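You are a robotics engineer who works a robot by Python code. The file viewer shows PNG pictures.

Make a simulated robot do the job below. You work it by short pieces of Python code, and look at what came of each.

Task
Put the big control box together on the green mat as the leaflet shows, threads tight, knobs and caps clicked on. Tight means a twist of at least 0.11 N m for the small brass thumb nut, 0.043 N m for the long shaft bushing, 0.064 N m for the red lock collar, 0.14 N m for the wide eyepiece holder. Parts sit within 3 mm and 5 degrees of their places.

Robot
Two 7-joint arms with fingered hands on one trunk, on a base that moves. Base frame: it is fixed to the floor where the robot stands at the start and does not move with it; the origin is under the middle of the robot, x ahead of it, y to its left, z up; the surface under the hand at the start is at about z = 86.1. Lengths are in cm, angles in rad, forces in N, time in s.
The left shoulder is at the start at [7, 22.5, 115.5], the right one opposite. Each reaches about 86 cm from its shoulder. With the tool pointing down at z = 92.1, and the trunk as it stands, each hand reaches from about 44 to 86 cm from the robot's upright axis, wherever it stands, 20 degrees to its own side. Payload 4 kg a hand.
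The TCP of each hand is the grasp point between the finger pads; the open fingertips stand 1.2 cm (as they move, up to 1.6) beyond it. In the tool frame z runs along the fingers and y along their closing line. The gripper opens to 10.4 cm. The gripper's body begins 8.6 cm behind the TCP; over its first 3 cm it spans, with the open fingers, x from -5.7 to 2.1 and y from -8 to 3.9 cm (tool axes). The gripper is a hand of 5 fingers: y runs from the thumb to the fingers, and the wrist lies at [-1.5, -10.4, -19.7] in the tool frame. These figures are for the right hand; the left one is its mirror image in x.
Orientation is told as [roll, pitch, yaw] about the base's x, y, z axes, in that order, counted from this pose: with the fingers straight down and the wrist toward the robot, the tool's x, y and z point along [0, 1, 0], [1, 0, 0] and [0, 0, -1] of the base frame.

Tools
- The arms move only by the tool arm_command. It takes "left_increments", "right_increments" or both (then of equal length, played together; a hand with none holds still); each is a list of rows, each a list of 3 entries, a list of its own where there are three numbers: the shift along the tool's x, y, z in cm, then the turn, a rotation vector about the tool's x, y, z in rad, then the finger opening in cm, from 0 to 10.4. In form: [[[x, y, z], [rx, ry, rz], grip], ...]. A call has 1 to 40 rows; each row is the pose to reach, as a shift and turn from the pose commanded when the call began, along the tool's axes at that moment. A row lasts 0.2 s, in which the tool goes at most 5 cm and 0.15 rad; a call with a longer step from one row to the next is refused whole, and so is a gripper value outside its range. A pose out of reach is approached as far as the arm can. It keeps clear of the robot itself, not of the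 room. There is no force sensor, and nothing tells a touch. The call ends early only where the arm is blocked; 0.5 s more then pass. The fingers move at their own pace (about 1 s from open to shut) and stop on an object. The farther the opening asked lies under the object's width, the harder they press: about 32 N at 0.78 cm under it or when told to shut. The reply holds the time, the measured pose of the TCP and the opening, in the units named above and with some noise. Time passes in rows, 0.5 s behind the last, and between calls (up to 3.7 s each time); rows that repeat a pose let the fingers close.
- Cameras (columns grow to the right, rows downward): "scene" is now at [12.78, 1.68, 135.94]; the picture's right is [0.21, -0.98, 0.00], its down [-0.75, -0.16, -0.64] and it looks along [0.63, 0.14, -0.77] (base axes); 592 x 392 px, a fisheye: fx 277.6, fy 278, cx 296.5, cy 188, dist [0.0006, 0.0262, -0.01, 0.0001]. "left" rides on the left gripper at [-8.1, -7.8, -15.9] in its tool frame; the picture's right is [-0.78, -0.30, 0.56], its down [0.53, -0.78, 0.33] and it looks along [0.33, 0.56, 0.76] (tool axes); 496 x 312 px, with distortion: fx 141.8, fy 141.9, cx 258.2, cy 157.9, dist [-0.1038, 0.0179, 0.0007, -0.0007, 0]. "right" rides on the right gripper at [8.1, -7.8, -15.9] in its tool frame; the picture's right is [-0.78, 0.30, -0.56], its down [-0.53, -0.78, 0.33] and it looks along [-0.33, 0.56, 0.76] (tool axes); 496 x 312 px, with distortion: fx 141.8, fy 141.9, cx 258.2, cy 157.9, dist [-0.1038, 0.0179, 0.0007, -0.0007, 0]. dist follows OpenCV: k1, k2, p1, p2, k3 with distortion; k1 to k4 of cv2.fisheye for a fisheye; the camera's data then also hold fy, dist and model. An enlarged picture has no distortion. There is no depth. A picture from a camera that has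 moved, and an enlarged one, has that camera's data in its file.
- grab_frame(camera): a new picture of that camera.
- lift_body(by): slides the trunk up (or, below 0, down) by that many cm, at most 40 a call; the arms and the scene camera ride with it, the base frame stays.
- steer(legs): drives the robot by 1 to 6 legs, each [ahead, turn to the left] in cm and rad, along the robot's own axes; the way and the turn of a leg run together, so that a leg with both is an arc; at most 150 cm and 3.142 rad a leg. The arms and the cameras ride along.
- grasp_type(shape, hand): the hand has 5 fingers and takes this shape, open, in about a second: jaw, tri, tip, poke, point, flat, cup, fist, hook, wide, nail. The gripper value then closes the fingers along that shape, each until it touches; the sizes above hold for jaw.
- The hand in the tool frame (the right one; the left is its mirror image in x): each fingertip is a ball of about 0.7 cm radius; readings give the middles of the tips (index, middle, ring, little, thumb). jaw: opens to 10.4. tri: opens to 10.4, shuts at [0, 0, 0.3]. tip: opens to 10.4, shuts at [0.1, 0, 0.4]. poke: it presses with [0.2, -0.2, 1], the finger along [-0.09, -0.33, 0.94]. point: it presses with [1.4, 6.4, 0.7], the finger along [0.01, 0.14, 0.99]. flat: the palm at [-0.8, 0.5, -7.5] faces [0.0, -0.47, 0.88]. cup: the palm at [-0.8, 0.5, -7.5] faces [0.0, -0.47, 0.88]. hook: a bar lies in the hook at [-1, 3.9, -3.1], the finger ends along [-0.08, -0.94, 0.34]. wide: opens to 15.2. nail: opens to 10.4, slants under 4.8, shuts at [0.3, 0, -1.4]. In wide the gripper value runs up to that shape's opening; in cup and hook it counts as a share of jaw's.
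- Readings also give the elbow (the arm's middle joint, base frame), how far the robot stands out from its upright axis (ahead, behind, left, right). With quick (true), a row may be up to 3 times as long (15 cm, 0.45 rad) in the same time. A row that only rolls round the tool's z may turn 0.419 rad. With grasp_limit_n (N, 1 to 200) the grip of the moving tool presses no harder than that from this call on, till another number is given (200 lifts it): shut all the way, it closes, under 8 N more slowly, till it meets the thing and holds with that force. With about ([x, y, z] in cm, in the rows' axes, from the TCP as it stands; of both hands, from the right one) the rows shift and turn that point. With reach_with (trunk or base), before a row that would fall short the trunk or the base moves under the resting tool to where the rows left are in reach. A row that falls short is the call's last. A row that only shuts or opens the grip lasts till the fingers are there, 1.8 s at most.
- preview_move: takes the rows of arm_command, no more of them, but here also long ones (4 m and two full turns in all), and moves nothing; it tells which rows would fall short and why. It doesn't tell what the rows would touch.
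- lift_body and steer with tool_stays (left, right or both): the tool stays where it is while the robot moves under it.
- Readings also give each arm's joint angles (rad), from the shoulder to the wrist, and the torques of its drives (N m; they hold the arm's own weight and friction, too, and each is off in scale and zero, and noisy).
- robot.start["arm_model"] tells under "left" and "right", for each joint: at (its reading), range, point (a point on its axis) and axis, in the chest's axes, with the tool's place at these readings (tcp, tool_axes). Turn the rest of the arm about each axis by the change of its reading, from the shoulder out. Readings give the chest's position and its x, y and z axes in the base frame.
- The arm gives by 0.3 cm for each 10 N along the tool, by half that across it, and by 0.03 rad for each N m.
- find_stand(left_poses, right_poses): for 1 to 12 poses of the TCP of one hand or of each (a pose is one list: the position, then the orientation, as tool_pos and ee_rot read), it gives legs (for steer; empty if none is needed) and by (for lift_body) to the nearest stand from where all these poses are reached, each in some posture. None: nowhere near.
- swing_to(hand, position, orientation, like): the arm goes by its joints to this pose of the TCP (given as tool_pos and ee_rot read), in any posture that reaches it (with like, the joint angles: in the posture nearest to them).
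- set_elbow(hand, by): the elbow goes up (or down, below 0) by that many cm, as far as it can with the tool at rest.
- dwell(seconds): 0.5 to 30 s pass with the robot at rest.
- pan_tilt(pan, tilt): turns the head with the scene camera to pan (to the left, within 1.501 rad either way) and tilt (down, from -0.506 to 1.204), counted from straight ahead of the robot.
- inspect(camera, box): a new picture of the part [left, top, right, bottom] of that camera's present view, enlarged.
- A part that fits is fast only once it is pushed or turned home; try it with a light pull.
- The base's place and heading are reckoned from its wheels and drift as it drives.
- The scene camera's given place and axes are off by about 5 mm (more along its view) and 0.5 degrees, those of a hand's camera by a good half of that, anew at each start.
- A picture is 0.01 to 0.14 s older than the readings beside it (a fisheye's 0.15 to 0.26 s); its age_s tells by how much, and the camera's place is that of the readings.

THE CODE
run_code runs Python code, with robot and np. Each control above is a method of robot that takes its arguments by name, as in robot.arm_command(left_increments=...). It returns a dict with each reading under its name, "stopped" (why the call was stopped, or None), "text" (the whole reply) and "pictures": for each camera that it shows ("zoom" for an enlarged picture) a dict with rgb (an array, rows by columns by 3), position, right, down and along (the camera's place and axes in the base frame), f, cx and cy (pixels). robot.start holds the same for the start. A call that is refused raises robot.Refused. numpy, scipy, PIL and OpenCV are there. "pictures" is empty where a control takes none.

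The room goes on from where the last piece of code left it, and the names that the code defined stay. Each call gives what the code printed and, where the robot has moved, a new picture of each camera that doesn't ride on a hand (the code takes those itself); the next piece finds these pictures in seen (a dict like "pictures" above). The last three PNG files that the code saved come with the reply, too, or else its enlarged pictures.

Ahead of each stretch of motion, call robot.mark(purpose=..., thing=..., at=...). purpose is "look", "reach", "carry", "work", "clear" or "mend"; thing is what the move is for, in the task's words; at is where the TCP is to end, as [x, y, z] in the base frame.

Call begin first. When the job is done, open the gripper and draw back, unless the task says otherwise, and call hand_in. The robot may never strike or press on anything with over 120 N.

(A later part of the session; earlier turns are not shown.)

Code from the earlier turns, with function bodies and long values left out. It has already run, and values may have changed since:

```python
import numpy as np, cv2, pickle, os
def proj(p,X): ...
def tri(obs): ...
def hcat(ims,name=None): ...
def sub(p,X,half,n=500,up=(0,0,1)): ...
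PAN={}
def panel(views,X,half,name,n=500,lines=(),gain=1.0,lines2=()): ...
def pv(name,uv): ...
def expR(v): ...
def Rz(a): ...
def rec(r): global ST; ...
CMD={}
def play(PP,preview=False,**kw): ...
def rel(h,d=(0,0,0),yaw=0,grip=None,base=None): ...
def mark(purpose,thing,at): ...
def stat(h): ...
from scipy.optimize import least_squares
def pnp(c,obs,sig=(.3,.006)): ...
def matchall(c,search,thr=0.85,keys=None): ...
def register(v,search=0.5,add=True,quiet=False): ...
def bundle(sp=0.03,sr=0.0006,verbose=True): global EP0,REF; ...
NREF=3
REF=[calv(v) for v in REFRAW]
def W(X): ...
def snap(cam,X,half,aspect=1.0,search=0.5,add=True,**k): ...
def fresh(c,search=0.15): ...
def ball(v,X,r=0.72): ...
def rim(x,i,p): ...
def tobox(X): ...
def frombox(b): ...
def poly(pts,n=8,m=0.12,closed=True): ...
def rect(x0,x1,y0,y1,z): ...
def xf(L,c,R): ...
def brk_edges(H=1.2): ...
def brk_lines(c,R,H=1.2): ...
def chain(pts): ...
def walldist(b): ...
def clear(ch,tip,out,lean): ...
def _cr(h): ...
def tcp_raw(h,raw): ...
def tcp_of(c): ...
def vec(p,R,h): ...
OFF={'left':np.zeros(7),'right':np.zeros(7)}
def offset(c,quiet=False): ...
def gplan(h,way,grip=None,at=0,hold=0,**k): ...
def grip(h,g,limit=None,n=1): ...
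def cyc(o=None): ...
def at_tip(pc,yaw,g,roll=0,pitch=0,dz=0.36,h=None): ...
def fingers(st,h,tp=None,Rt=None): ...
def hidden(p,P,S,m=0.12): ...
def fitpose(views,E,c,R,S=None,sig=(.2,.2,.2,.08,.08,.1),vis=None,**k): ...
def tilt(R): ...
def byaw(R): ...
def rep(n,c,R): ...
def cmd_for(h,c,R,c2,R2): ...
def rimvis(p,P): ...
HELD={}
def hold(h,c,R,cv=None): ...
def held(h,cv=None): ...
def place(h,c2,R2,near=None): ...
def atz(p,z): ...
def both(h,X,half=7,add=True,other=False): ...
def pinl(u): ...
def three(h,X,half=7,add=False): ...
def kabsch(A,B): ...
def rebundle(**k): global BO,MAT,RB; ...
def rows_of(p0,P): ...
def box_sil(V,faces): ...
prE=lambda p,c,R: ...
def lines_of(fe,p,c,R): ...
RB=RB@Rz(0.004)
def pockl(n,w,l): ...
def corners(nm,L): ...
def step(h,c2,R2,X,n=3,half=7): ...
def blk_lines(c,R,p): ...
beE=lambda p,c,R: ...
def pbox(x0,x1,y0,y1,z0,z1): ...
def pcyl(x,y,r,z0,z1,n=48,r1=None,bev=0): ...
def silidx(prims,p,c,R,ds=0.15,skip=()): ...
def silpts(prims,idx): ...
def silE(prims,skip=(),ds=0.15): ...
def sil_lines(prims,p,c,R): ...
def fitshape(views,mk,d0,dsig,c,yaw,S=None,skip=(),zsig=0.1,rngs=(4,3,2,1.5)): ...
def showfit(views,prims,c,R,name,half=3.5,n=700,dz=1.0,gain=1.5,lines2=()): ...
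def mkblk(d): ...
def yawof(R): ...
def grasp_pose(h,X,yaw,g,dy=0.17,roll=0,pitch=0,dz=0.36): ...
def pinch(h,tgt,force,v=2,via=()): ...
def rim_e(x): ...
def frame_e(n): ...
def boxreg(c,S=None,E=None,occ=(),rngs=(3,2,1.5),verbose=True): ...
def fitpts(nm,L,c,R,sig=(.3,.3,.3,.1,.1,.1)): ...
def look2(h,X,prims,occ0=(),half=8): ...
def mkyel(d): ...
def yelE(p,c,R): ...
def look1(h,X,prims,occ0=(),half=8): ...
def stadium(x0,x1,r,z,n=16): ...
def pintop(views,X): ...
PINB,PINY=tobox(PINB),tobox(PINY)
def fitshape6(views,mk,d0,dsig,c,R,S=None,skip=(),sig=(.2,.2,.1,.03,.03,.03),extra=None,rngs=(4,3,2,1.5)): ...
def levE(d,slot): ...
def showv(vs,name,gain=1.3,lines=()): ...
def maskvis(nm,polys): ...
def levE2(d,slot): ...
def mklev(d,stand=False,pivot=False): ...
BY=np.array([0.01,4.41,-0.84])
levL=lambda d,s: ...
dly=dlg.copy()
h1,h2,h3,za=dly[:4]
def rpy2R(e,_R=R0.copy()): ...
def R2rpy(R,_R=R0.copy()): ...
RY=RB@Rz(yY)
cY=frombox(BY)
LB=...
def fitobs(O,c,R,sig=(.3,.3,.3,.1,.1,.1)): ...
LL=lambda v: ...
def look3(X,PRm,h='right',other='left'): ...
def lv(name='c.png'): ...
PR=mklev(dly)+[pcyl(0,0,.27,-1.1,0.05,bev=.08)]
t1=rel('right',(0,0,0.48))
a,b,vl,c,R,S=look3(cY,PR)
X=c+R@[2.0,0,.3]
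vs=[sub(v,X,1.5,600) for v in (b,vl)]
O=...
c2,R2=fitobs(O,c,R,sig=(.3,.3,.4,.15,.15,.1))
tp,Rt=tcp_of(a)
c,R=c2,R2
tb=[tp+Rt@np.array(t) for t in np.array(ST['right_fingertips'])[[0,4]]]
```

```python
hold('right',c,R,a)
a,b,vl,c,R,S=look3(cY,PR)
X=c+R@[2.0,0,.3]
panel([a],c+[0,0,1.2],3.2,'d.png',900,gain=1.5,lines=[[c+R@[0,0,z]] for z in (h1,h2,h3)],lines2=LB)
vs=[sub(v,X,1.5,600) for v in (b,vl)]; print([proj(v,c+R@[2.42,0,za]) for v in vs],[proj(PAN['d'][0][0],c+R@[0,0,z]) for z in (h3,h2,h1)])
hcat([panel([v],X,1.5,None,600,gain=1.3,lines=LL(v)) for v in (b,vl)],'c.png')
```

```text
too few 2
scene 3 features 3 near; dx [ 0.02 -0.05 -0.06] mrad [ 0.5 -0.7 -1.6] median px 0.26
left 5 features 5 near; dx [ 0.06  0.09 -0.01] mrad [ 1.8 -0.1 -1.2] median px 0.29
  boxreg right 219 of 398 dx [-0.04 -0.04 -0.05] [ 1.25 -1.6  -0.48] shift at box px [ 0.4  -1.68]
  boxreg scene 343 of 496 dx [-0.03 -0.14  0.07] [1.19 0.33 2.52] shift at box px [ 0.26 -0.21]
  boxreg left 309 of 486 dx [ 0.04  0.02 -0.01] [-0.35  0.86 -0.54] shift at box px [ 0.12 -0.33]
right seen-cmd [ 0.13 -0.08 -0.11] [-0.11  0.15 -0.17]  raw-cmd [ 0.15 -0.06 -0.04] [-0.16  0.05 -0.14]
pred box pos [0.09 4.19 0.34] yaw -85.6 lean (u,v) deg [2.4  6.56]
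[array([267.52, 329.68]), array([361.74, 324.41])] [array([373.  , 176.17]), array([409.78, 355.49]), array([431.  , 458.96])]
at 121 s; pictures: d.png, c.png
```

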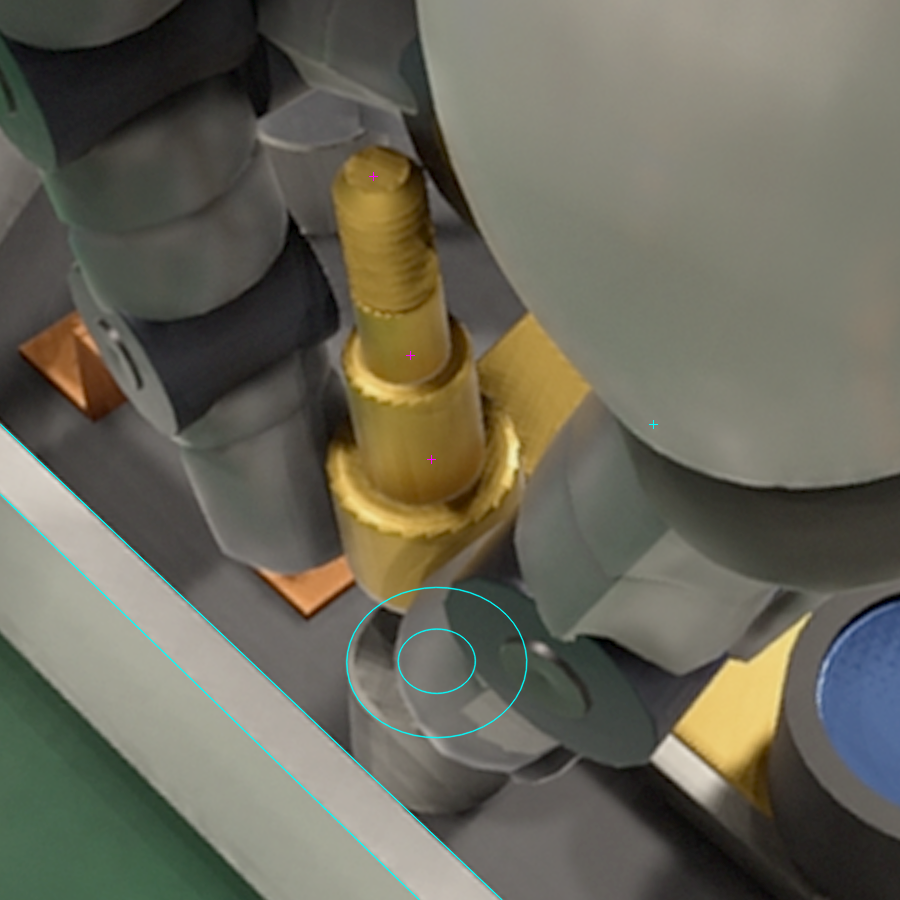

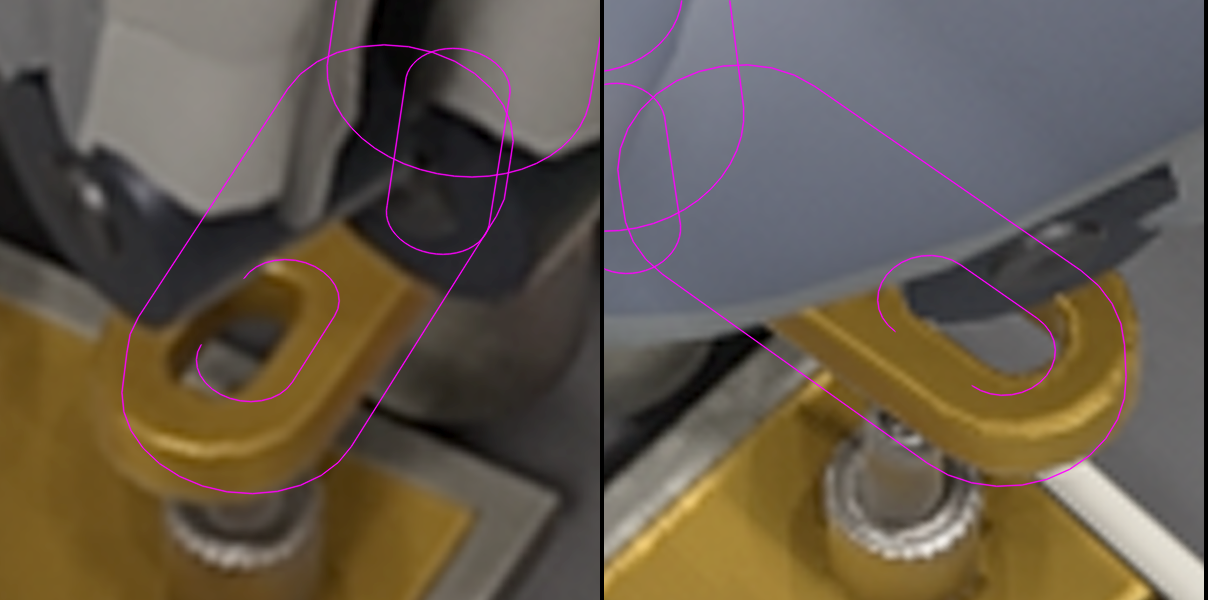

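```python
q1=np.array([238,336.]); q2=np.array([379,305.])
Xs,e=tri([(vs[0],q1),(vs[1],q2)]); print(tobox(Xs),e)
Oh=[((0,0,h3),)+pv('d',(378,171)),((0,0,h2),)+pv('d',(407,358)),((0,0,h1),)+pv('d',(425,465))]
for O in (Oh+[((2.42,0,za),vs[0],q1)],Oh+[((2.42,0,za),vs[1],q2)]):
    c2,R2=fitobs(O,c,R,sig=(.2,.2,.08,.1,.1,.04)); rep('fit',c2,R2); print('pivot tip',tobox(c2+R2@[0,0,-1.1]),'slot',tobox(c2+R2@[2.42,0,.19]))
for cam in ('scene','left','right'):
    g=robot.grab_frame(camera=cam); print(cam,g['pictures'][cam].get('age_s'),g.get('time_s'))
```

```text
[0.3  1.69 1.34] [0.095, 0.095]
  res mm [0.  0.1 0.1 0.2]
fit box pos [0.11 4.25 0.25] yaw -90.27 lean (u,v) deg [3.2  4.31]
pivot tip [ 0.05  4.17 -0.85] slot [0.11 1.86 0.62]
  res mm [0.1 0.1 0.1 0.1]
fit box pos [0.12 4.27 0.28] yaw -81.9 lean (u,v) deg [2.63 4.46]
pivot tip [ 0.07  4.19 -0.81] slot [0.47 1.9  0.64]
scene 0.219 None
left 0.025 None
right 0.022 None
at 121 s; pictures: none, as the robot has not moved
```

```python
def fitmix(O,Ls,c,R,sig=(.3,.3,.3,.1,.1,.1)):
    """O: (model pt, view, uv); Ls: (model a, model b, view, uv) point uv lies on the line a-b"""
    sig=np.array(sig)
    def f(x):
        F=lambda m:c+x[:3]+expR(x[3:])@R@np.array(m,float); r=[]
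        for m,v,q in O: r+=list((proj(v,F(m))-q)/v['f']*np.linalg.norm(c-v['position'])/0.02)
        for m1,m2,v,q in Ls:
            p1,p2=proj(v,F(m1)),proj(v,F(m2)); d=(p2-p1)/np.linalg.norm(p2-p1); e=q-p1
            r.append((d[0]*e[1]-d[1]*e[0])/v['f']*np.linalg.norm(c-v['position'])/0.02)
        return np.r_[r,x/sig]
    s=least_squares(f,np.zeros(6),x_scale=sig); print('  res mm',(s.fun[:-6]*.2).round(1),'sd',np.sqrt(np.diag(np.linalg.inv(s.jac.T@s.jac))).round(3))
    return c+s.x[:3],expR(s.x[3:])@R
A1,A2=(0,.6,za-.02),(2.6,.6,za-.02); B1,B2=(0,-.57,za-.02),(2.6,-.57,za-.02)
Ls=[(A1,A2)+pv('d',(480,358)),(A1,A2)+pv('d',(526,314)),(B1,B2,vs[1],np.array([200,312.])),(B1,B2,vs[1],np.array([325,398.]))]
c2,R2=fitmix(Oh+[((2.42,0,za),vs[1],q2)],Ls,c,R); rep('fit',c2,R2); print('pivot tip',tobox(c2+R2@[0,0,-1.1]),'slot',tobox(c2+R2@[2.42,0,.19]))
cc,RR_=c,R; c,R=c2,R2; lv(); c,R=cc,RR_
```

```text
res mm [ 0.1  0.2 -0.  -0.2 -0.2 -0.3  0.  -0.2 -0.4 -0.3 -0.   0.2] sd [0.02 0.03 0.03 0.01 0.01 0.01]
fit box pos [0.15 4.27 0.3 ] yaw -82.24 lean (u,v) deg [1.75 4.68]
pivot tip [ 0.12  4.18 -0.8 ] slot [0.48 1.9  0.68]
at 121 s; pictures: c.png
```

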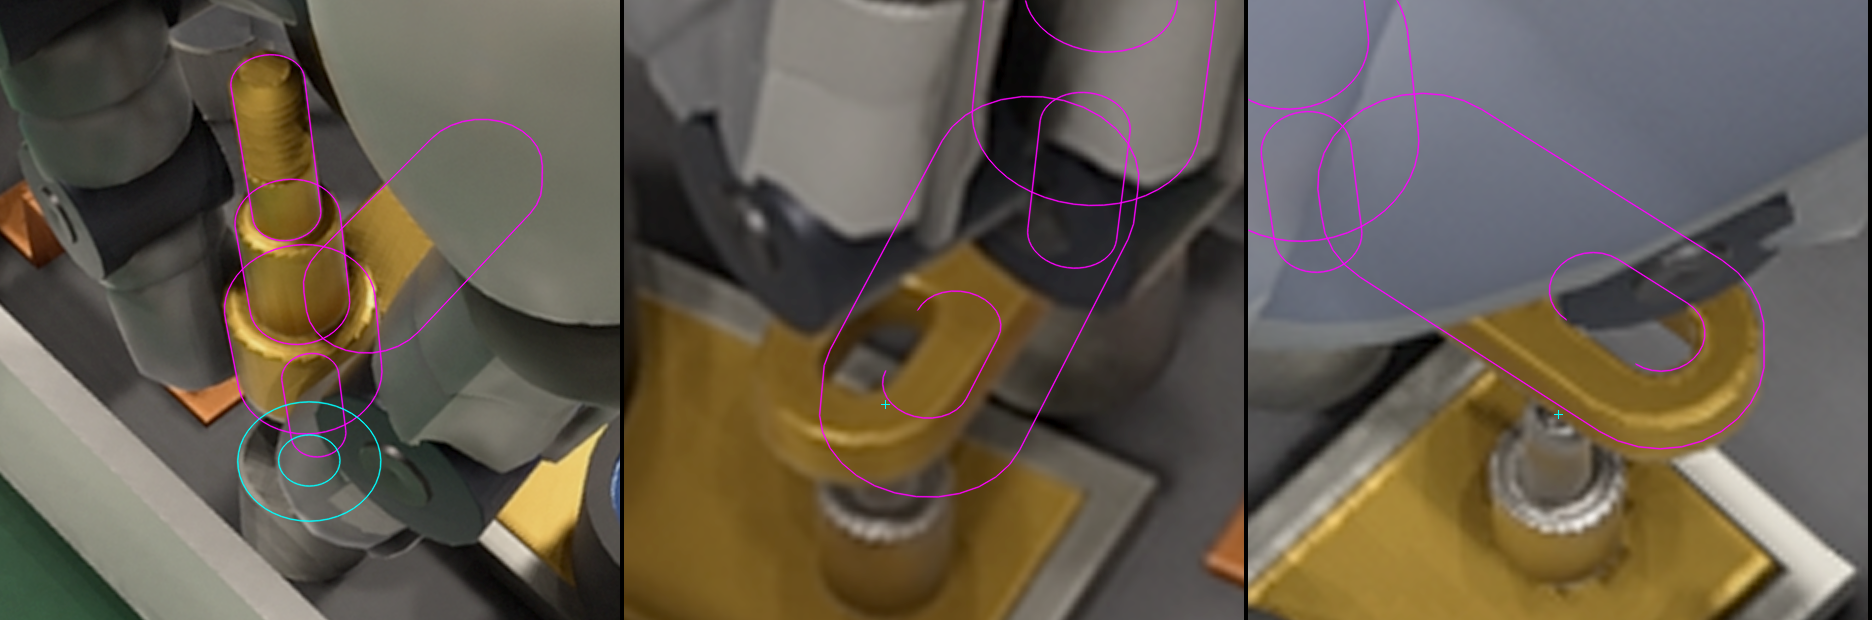

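```python
c,R=c2,R2; hold('right',c,R,a)
t1=place('right',cY+[0,0,1.25],RY,near=-116); print(t1[:3]-CMD['right'][:3],np.degrees(t1[3:6]))
t0=rel('right',(0,0,.1)); 
P=np.array([t0*.6+t1*.4,t1,t1,t1]); P[:,2]=np.maximum(P[:,2],t1[2])
play({'right':P}); stat('right')
a,b,vl,c,R,S=look3(cY,PR)
def levshow():
    global X,vs
    X=c+R@[2.0,0,.3]
    panel([a],c+[0,0,1.2],3.2,'d.png',900,gain=1.5,lines=[[c+R@[0,0,z]] for z in (h1,h2,h3)],lines2=LB)
    vs=[sub(v,X,1.5,600) for v in (b,vl)]; print([proj(v,c+R@[2.42,0,za]) for v in vs],[proj(PAN['d'][0][0],c+R@[0,0,z]) for z in (h3,h2,h1)])
    hcat([panel([v],X,1.5,None,600,gain=1.3,lines=LL(v),lines2=[[frombox(PINY)]]) for v in (b,vl)],'c.png')
levshow()
```

```text
[0.13 0.09 0.13] [   6.69   -5.54 -121.94]
right t 121.9 pos [51.47, 5.94, 91.27] rot [0.119, -0.095, -2.124] gap 0.81 | cmd [51.49  5.99 91.23] [   6.7   -5.5 -121.9] 0.0
   q [1.784, -0.01, -2.126, 1.222, -1.012, 1.881, 0.351] tips [[0.08, 1.0, 0.38], [-0.8, -0.3, -5.89], [-2.39, -0.3, -6.52], [-3.66, -0.57, -7.03], [-0.02, -1.24, 0.32]] chest [3.0, 0.4, 115.58]
too few 2
scene 3 features 3 near; dx [ 0.03 -0.05 -0.07] mrad [ 0.5 -0.6 -1.6] median px 0.25
left 6 features 6 near; dx [ 0.07  0.11 -0.01] mrad [ 1.5  0.4 -0.9] median px 0.37
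  boxreg right 213 of 384 dx [-0.13  0.05  0.  ] [-1.76 -1.58  1.2 ] shift at box px [-1.11  2.96]
  boxreg scene 345 of 501 dx [-0.02 -0.09  0.07] [0.86 0.5  1.82] shift at box px [ 0.32 -0.22]
  boxreg left 285 of 482 dx [-0.01  0.05 -0.01] [-1.   -0.41 -0.87] shift at box px [-0.08 -0.41]
right seen-cmd [ 0.12 -0.02 -0.08] [0.17 0.09 0.23]  raw-cmd [ 0.23 -0.03 -0.08] [0.03 0.13 0.17]
pred box pos [-0.04  4.38  0.44] yaw -88.66 lean (u,v) deg [-0.09 -0.27]
[array([259.37, 336.42]), array([360.03, 337.02])] [array([452.57, 160.35]), array([451.1 , 345.05]), array([450.24, 451.75])]
at 122 s; pictures: scene, d.png, c.png
```

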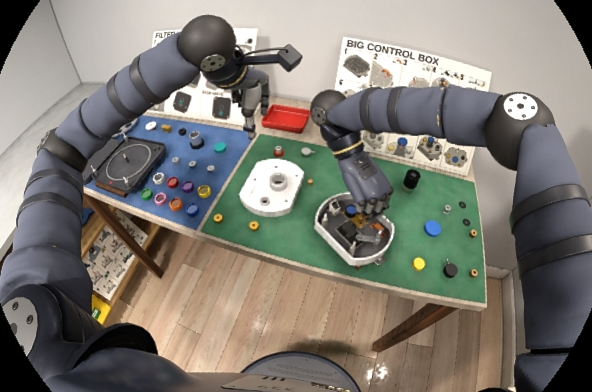

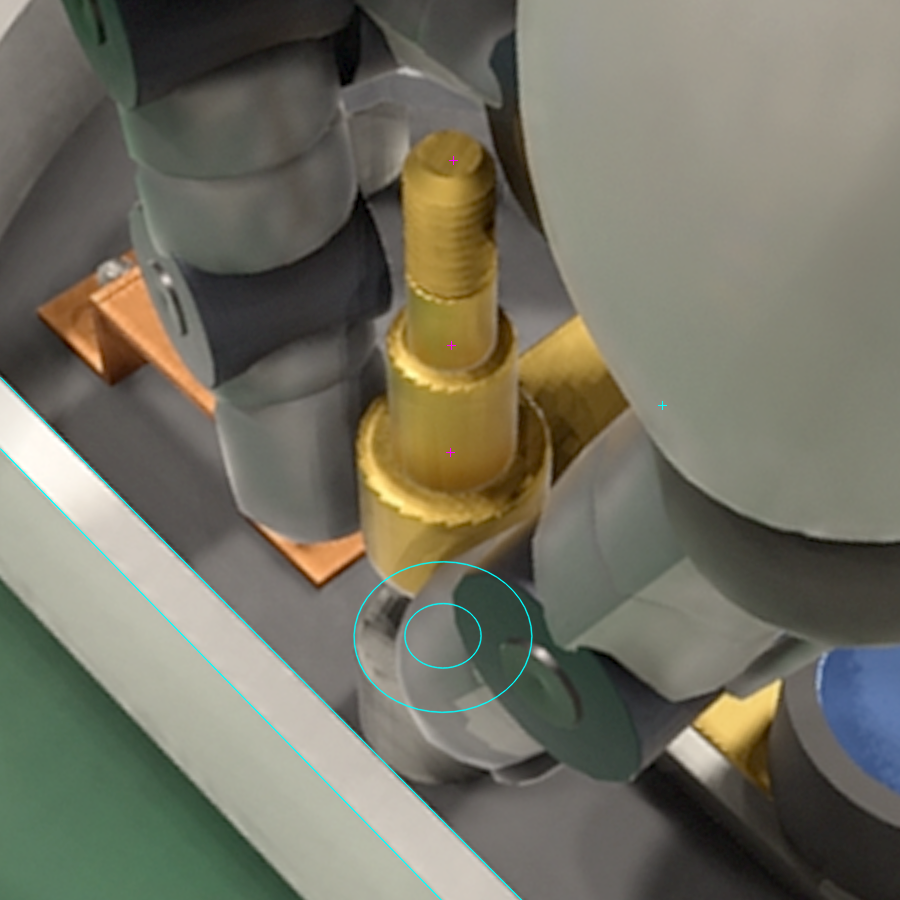

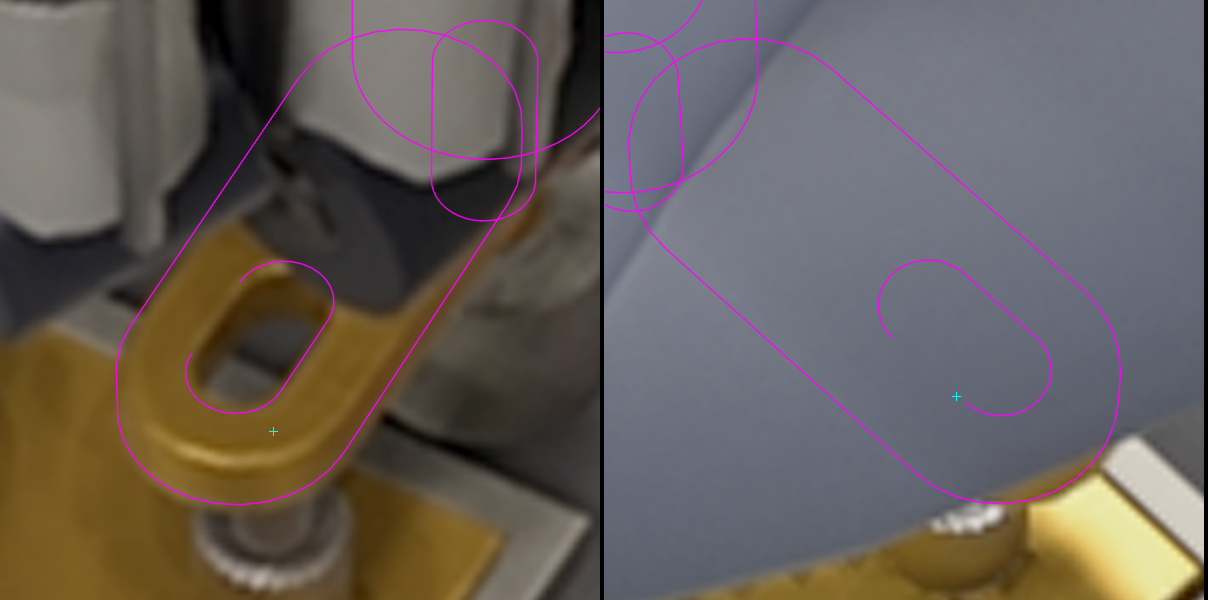

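```python
Oh=[((0,0,h3),)+pv('d',(449,154)),((0,0,h2),)+pv('d',(452,344)),((0,0,h1),)+pv('d',(455,451))]
Ls=[(A1,A2)+pv('d',(521,353)),(A1,A2)+pv('d',(578,315))]
c2,R2=fitmix(Oh+[((2.42,0,za),vs[0],np.array([265,342.]))],Ls,c,R,sig=(.05,.05,.05,.02,.02,.04)); rep('fit',c2,R2); pt=tobox(c2+R2@[0,0,-1.1]); print('pivot tip',pt,'slot',tobox(c2+R2@[2.42,0,.19]))
c,R=c2,R2; hold('right',c,R,a)
d=RB@np.r_[(np.array(BY)-pt)[:2],0]; print(d)
t1=rel('right',d); t2=rel('right',d+[0,0,-0.42])
mark('work','brass lever',t2)
play({'right':np.array([t1,(t1+t2)/2,t2,t2])}); stat('right')
a,b,vl,c,R,S=look3(cY,PR); levshow()
```

```text
res mm [ 0.1  0.2 -0.  -0.2 -0.1 -0.2  0.2 -0.  -0.4  0. ] sd [0.02 0.02 0.02 0.01 0.01 0.01]
fit box pos [-0.05  4.34  0.46] yaw -86.87 lean (u,v) deg [0.34 0.3 ]
pivot tip [-0.05  4.33 -0.64] slot [0.09 1.92 0.66]
[ 0.04 -0.09  0.  ]
right t 122.8 pos [51.52, 5.88, 91.12] rot [0.117, -0.095, -2.124] gap 0.8 | cmd [51.54  5.9  90.81] [   6.7   -5.5 -121.9] 0.0
   q [1.78, -0.009, -2.128, 1.222, -1.018, 1.878, 0.349] tips [[0.13, 1.01, 0.42], [-0.8, -0.3, -5.89], [-2.39, -0.3, -6.52], [-3.66, -0.57, -7.03], [0.0, -1.19, 0.31]] chest [2.97, 0.4, 115.58]
too few 2
scene 3 features 3 near; dx [ 0.04 -0.06 -0.08] mrad [ 0.3 -0.7 -1.8] median px 0.25
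left 5 features 5 near; dx [ 0.06  0.09 -0.01] mrad [ 1.6 -0.  -1.4] median px 0.33
  boxreg right 203 of 388 dx [-0.11  0.01 -0.03] [-0.1  -0.61 -0.01] shift at box px [-1.09  2.27]
  boxreg scene 344 of 497 dx [ 0.01 -0.12  0.09] [1.16 1.   2.21] shift at box px [ 0.28 -0.21]
  boxreg left 285 of 482 dx [ 0.05  0.04 -0.02] [-0.7   1.22 -0.47] shift at box px [ 0.15 -0.39]
right seen-cmd [ 0.11 -0.05  0.09] [0.07 0.16 0.3 ]  raw-cmd [ 0.22 -0.05  0.12] [0.03 0.14 0.3 ]
pred box pos [0.05 4.42 0.2 ] yaw -86.81 lean (u,v) deg [0.41 0.39]
[array([262.56, 337.  ]), array([362.11, 334.04])] [array([442.76, 160.39]), array([446.  , 345.17]), array([447.87, 451.91])]
at 123 s; pictures: scene, d.png, c.png
```

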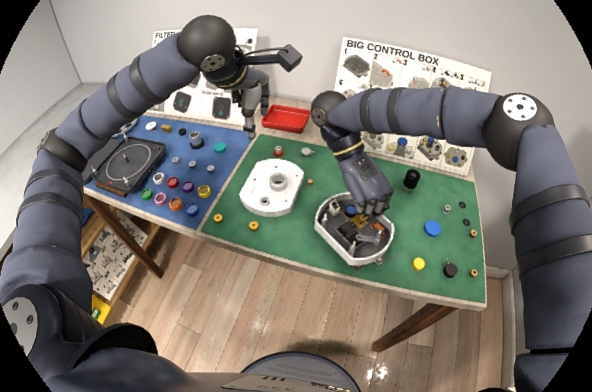

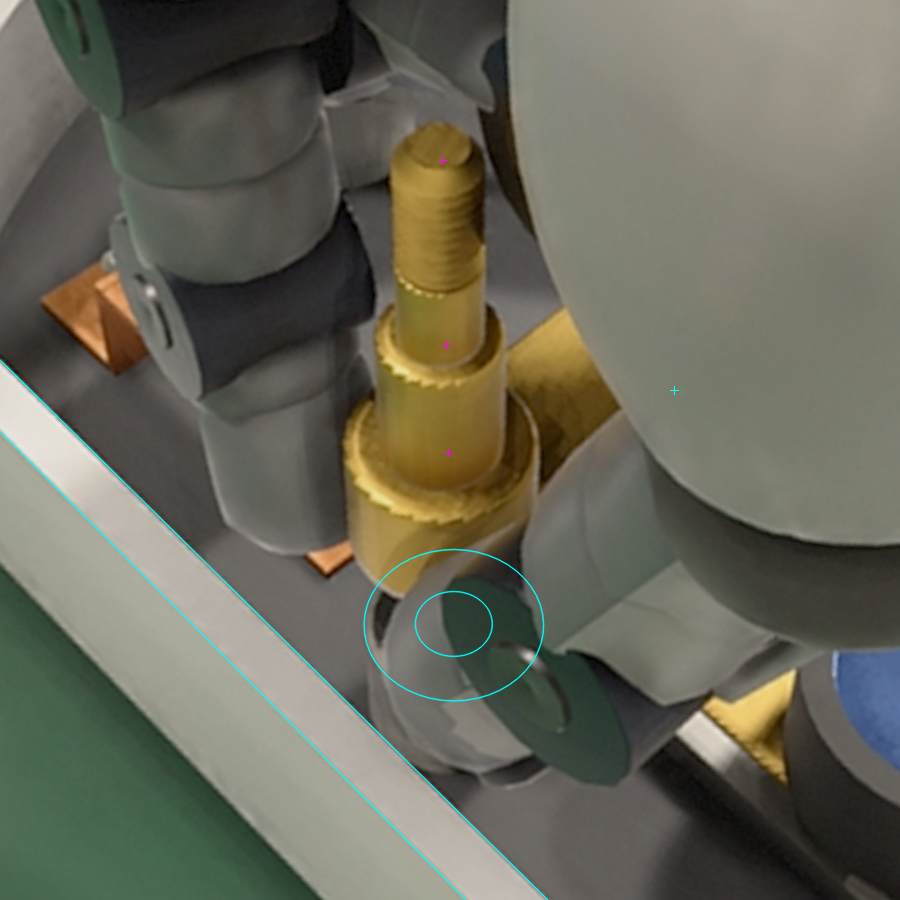

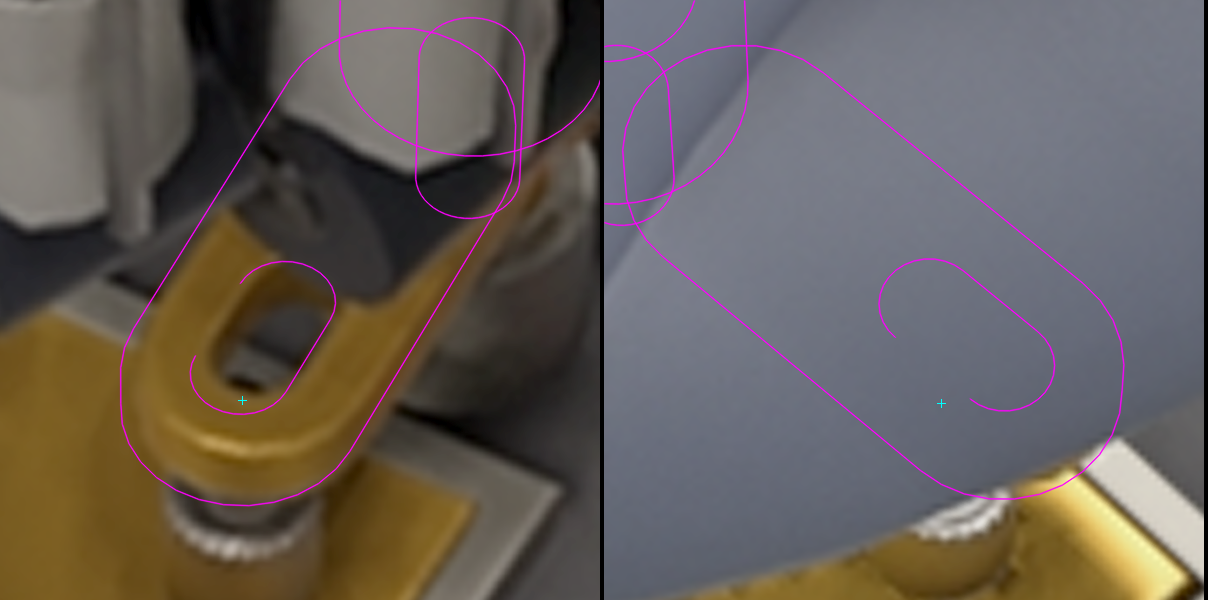

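```python
Oh=[((0,0,h3),)+pv('d',(439,146)),((0,0,h2),)+pv('d',(440,339)),((0,0,h1),)+pv('d',(441,448))]
Ls=[(A1,A2)+pv('d',(510,348)),(A1,A2)+pv('d',(563,309))]
c2,R2=fitmix(Oh+[((2.42,0,za),vs[0],np.array([276,326.]))],Ls,c,R,sig=(.08,.08,.08,.02,.02,.04)); rep('fit',c2,R2); pt=tobox(c2+R2@[0,0,-1.1]); print('pivot tip',pt,'slot',tobox(c2+R2@[2.42,0,.19]))
print(tobox(a['position']),tobox(b['position']))
hcat([panel([v],cY+[0,0,.4],1.6,None,700,gain=1.8,lines=sil_lines(PR,v,c2,R2),lines2=LB[:2]) for v in (a,b)],'c.png')
hcat([panel([v],cY+[0,0,.4],1.6,None,700,gain=1.8) for v in (a,b)],'b.png')
```

```text
res mm [-0.   0.2  0.  -0.2  0.  -0.2  0.2 -0.  -0.3 -0. ] sd [0.02 0.02 0.02 0.01 0.01 0.01]
fit box pos [0.07 4.47 0.3 ] yaw -85.77 lean (u,v) deg [ 0.4  -0.08]
pivot tip [ 0.06  4.47 -0.8 ] slot [0.25 2.05 0.49]
[-8.17 11.79 16.3 ] [ 17.13 -27.72  46.83]
at 123 s; pictures: c.png, b.png
```

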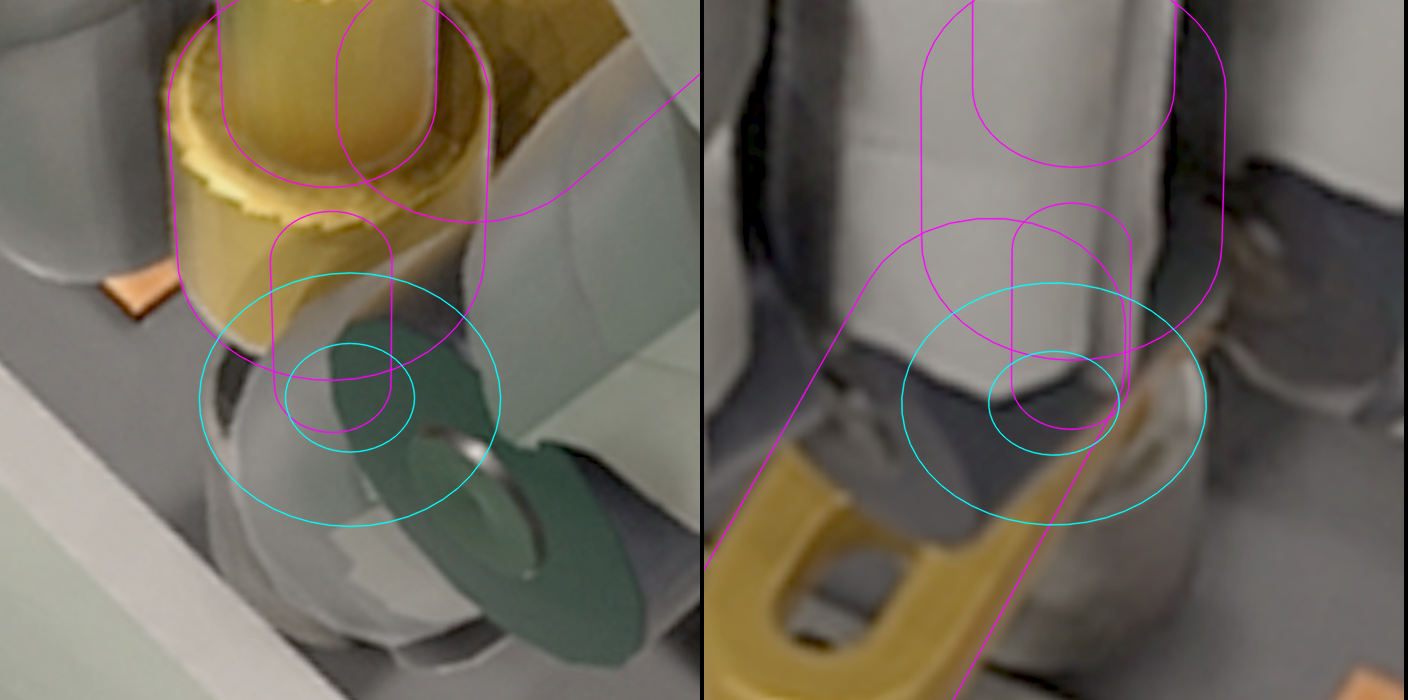

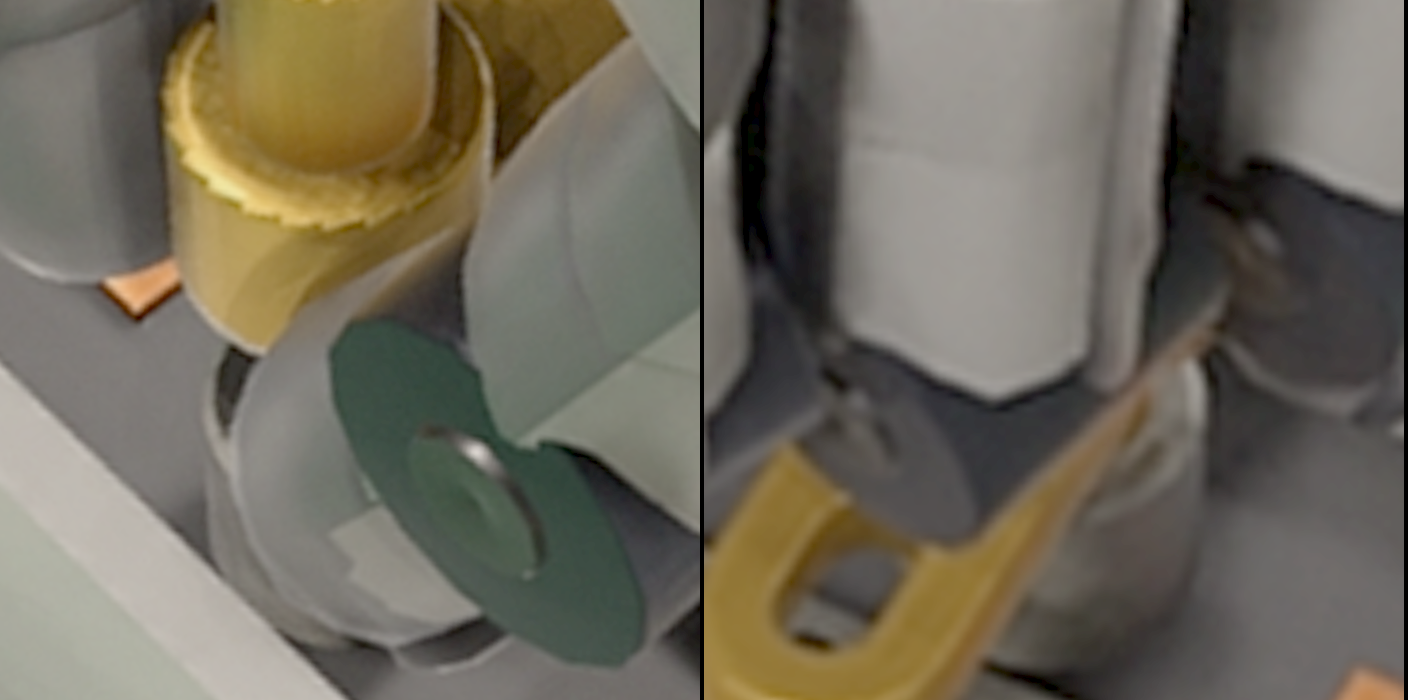

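```python
c,R=c2,R2; hold('right',c,R,a)
def turn_about(h,p,X,yawdeg,d=(0,0,0)):
    q=p.copy(); tcp=p[:3]+OFF[h][:3]; q[:3]=X+Rz(np.radians(yawdeg))@(tcp-X)-OFF[h][:3]+d; q[5]+=np.radians(yawdeg); return q
d=RB@np.array([-0.07,-0.06,0])
t0=rel('right',(0,0,.27)); t1=turn_about('right',t0,c,-2.5,d); t2=rel('right',(0,0,-.3),base=t1)
mark('work','brass lever',t2)
play({'right':np.array([t0,t1,(t1+t2)/2,t2,t2])}); stat('right')
a,b,vl,c,R,S=look3(cY,PR); levshow()
```

```text
right t 124.0 pos [51.51, 5.97, 90.85] rot [0.117, -0.094, -2.171] gap 0.8 | cmd [51.5   5.99 90.78] [   6.7   -5.5 -124.4] 0.0
   q [1.772, -0.009, -2.126, 1.199, -0.997, 1.881, 0.379] tips [[0.13, 1.01, 0.42], [-0.8, -0.3, -5.89], [-2.39, -0.3, -6.52], [-3.66, -0.57, -7.03], [0.08, -1.13, 0.36]] chest [2.99, 0.4, 115.58]
too few 2
scene 3 features 3 near; dx [ 0.02 -0.05 -0.06] mrad [ 0.5 -0.7 -1.7] median px 0.25
left 5 features 5 near; dx [ 0.05  0.09 -0.  ] mrad [ 1.8 -0.1 -1.3] median px 0.28
  boxreg right 208 of 386 dx [-0.06  0.01 -0.09] [-1.83 -1.24  0.37] shift at box px [ 1.22 -1.51]
  boxreg scene 345 of 499 dx [-0.01 -0.1   0.07] [0.88 0.61 2.08] shift at box px [ 0.32 -0.2 ]
  boxreg left 282 of 480 dx [ 0.01  0.06 -0.01] [-1.3   0.19 -0.54] shift at box px [ 0.14 -0.22]
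right seen-cmd [ 0.15 -0.04  0.05] [0.11 0.14 0.  ]  raw-cmd [ 0.19 -0.01  0.14] [-0.01  0.19 -0.01]
pred box pos [-0.03  4.44  0.23] yaw -88.56 lean (u,v) deg [ 0.37 -0.15]
[array([259.88, 336.59]), array([360.13, 336.83])] [array([447.65, 156.57]), array([448.54, 343.28]), array([449.05, 451.17])]
at 124 s; pictures: scene, d.png, c.png
```

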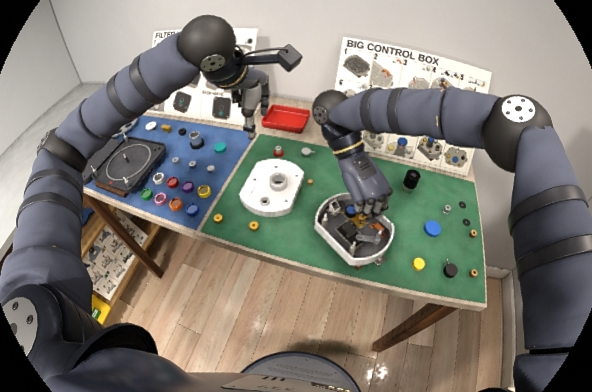

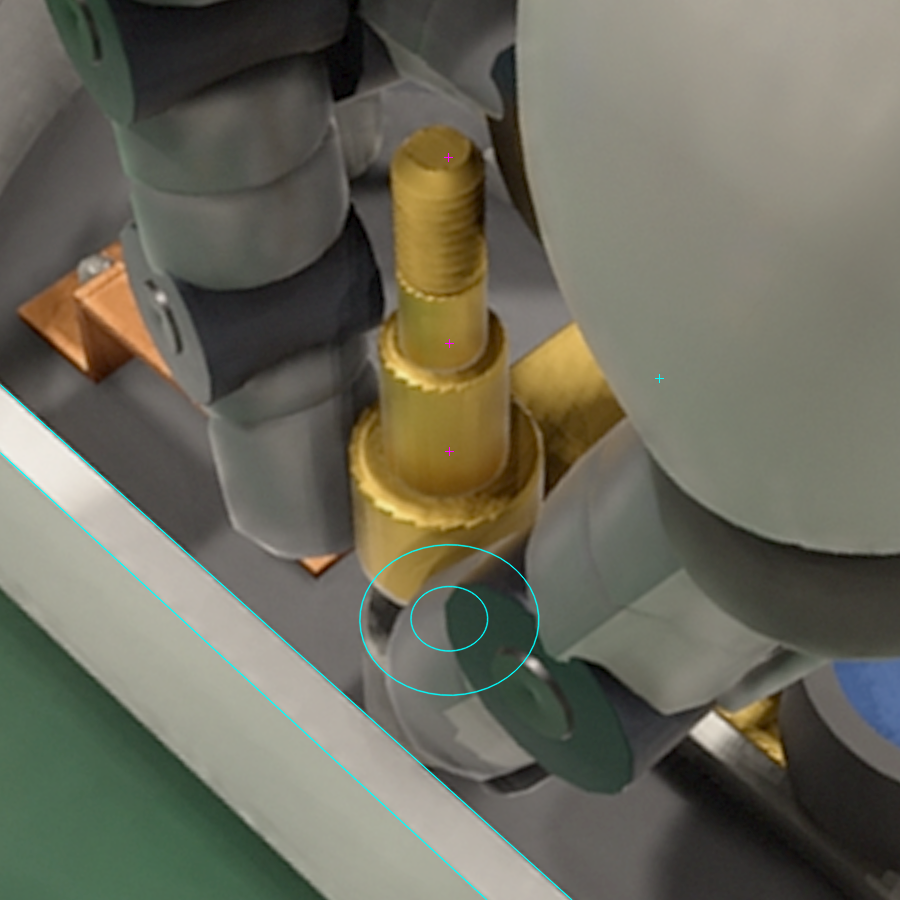

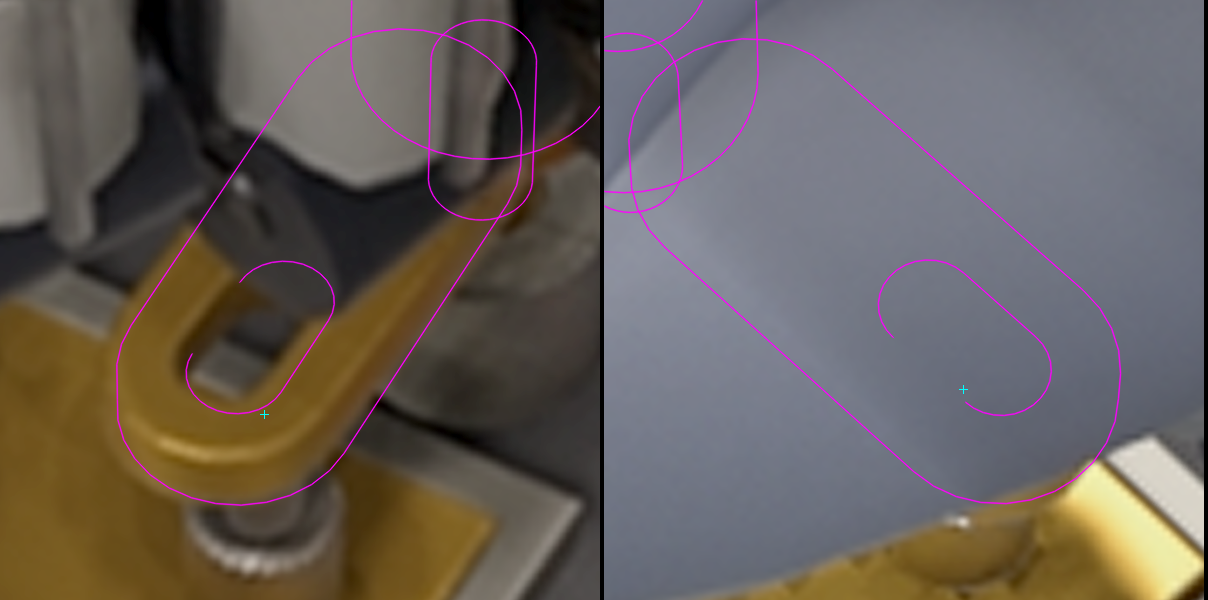

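```python
Oh=[((0,0,h3),)+pv('d',(439,149)),((0,0,h2),)+pv('d',(444,345)),((0,0,h1),)+pv('d',(447,455))]
Ls=[(A1,A2)+pv('d',(513,366)),(A1,A2)+pv('d',(573,322))]
c2,R2=fitmix(Oh+[((2.42,0,za),vs[0],np.array([252,329.]))],Ls,c,R,sig=(.08,.08,.08,.03,.03,.04)); rep('fit',c2,R2); pt=tobox(c2+R2@[0,0,-1.1]); print('pivot tip',pt,'slot',tobox(c2+R2@[2.42,0,.19]))
hcat([panel([b],cY+[0,0,.1],1.2,None,700,gain=2.0,lines=sil_lines(PR,b,c2,R2),lines2=LB[:2]),panel([b],cY+[0,0,.1],1.2,None,700,gain=2.0)],'c.png')
hcat([panel([v],cY,1.2,None,600,gain=1.5,lines2=LB[:2]) for v in (globals().get('vs_keep') or [REF[i] for i in range(NREF)])[:3]],'b.png')
```

```text
res mm [ 0.   0.2  0.  -0.2 -0.  -0.2  0.1 -0.  -0.2 -0. ] sd [0.02 0.02 0.02 0.01 0.01 0.01]
fit box pos [-0.06  4.47  0.24] yaw -89.17 lean (u,v) deg [ 1.61 -0.36]
pivot tip [-0.09  4.48 -0.86] slot [-0.02  2.05  0.42]
at 124 s; pictures: c.png, b.png
```

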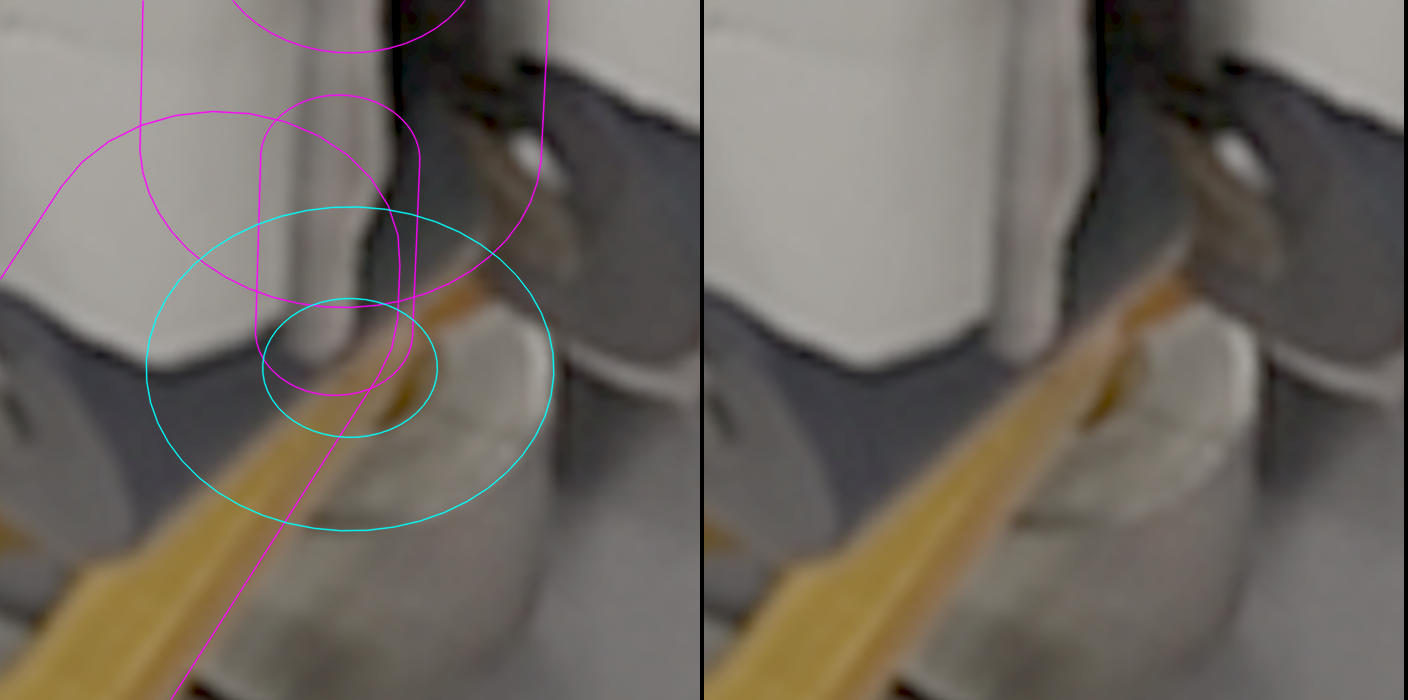

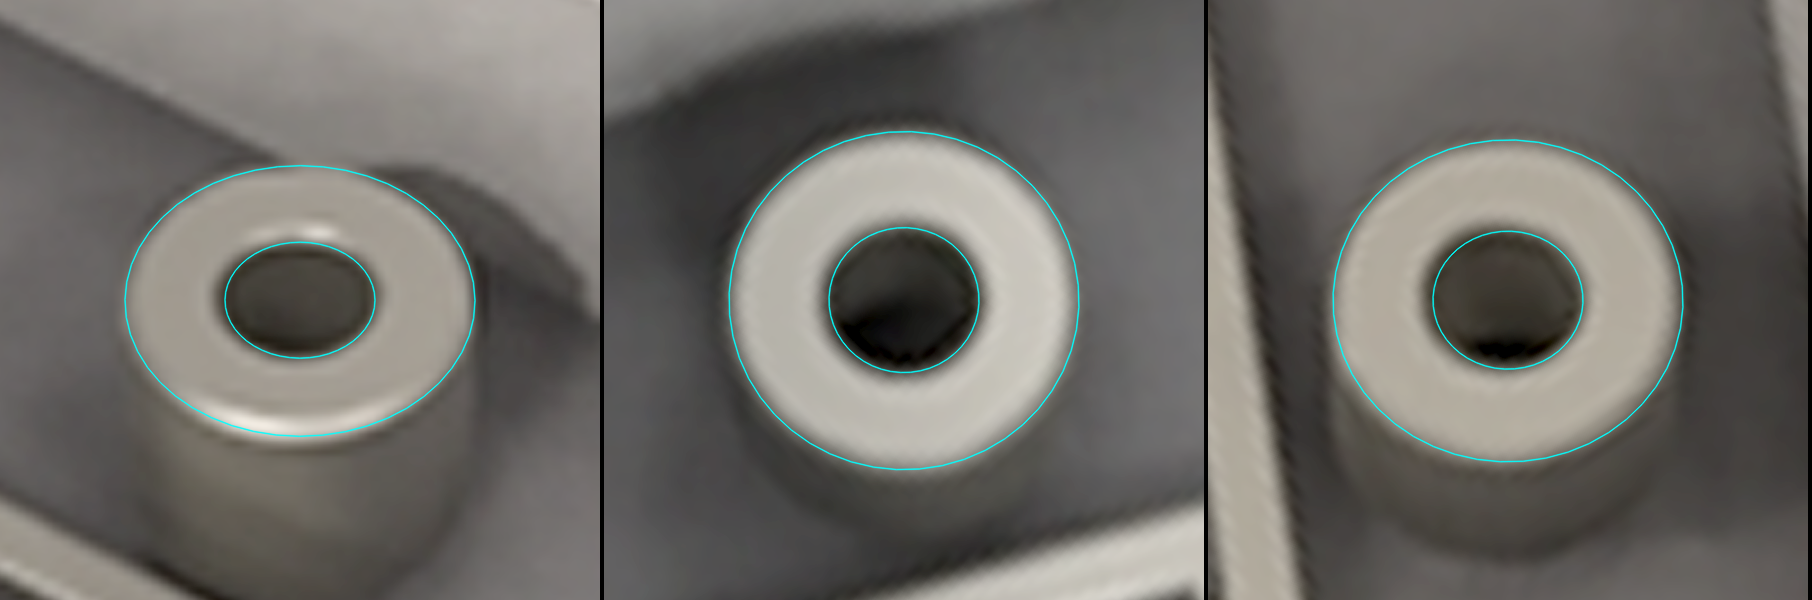

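```python
c,R=c2,R2; hold('right',c,R,a)
e=RB@np.array([0.78,-0.62,0]); zz=np.array([0,0,1.])
P=np.array([rel('right',.08*zz+.02*e),rel('right',.08*zz+.08*e),rel('right',.07*zz+.14*e),rel('right',-.02*zz+.10*e),rel('right',-.12*zz+.09*e),rel('right',-.12*zz+.09*e)])
play({'right':P}); stat('right')
a,b,vl,c,R,S=look3(cY,PR); levshow()
hcat([panel([b],cY+[0,0,.1],1.2,None,600,gain=2.0,lines=sil_lines(PR,b,c,R),lines2=LB[:2]),panel([b],cY+[0,0,.1],1.2,None,600,gain=2.0)],'b.png')
```

```text
right t 125.2 pos [51.61, 5.97, 90.69] rot [0.116, -0.094, -2.171] gap 0.81 | cmd [51.42  5.95 90.66] [   6.7   -5.5 -124.4] 0.0
   q [1.768, -0.009, -2.126, 1.201, -0.998, 1.878, 0.379] tips [[0.13, 1.01, 0.42], [-0.8, -0.3, -5.89], [-2.39, -0.3, -6.52], [-3.66, -0.57, -7.03], [0.22, -1.19, 0.34]] chest [3.01, 0.4, 115.57]
too few 2
scene 3 features 3 near; dx [ 0.01 -0.05 -0.04] mrad [ 0.5 -0.6 -1.8] median px 0.24
left 5 features 5 near; dx [ 0.05  0.09 -0.01] mrad [ 1.9 -0.2 -1.2] median px 0.3
  boxreg right 202 of 383 dx [-0.12 -0.02 -0.06] [ 0.02 -0.65  0.53] shift at box px [0.4  1.83]
  boxreg scene 352 of 500 dx [ 0.01 -0.12  0.09] [1.03 1.13 2.37] shift at box px [ 0.32 -0.24]
  boxreg left 279 of 482 dx [ 0.    0.06 -0.01] [-1.44 -0.1  -0.64] shift at box px [ 0.09 -0.18]
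right seen-cmd [ 0.2   0.01 -0.04] [0.05 0.16 0.04]  raw-cmd [0.31 0.03 0.03] [0.02 0.13 0.01]
pred box pos [-0.05  4.44  0.04] yaw -89.14 lean (u,v) deg [ 1.64 -0.3 ]
[array([259.72, 336.98]), array([360.16, 337.23])] [array([438.49, 148.29]), array([443.77, 338.68]), array([446.83, 448.89])]
at 125 s; pictures: scene, d.png, c.png, b.png
```

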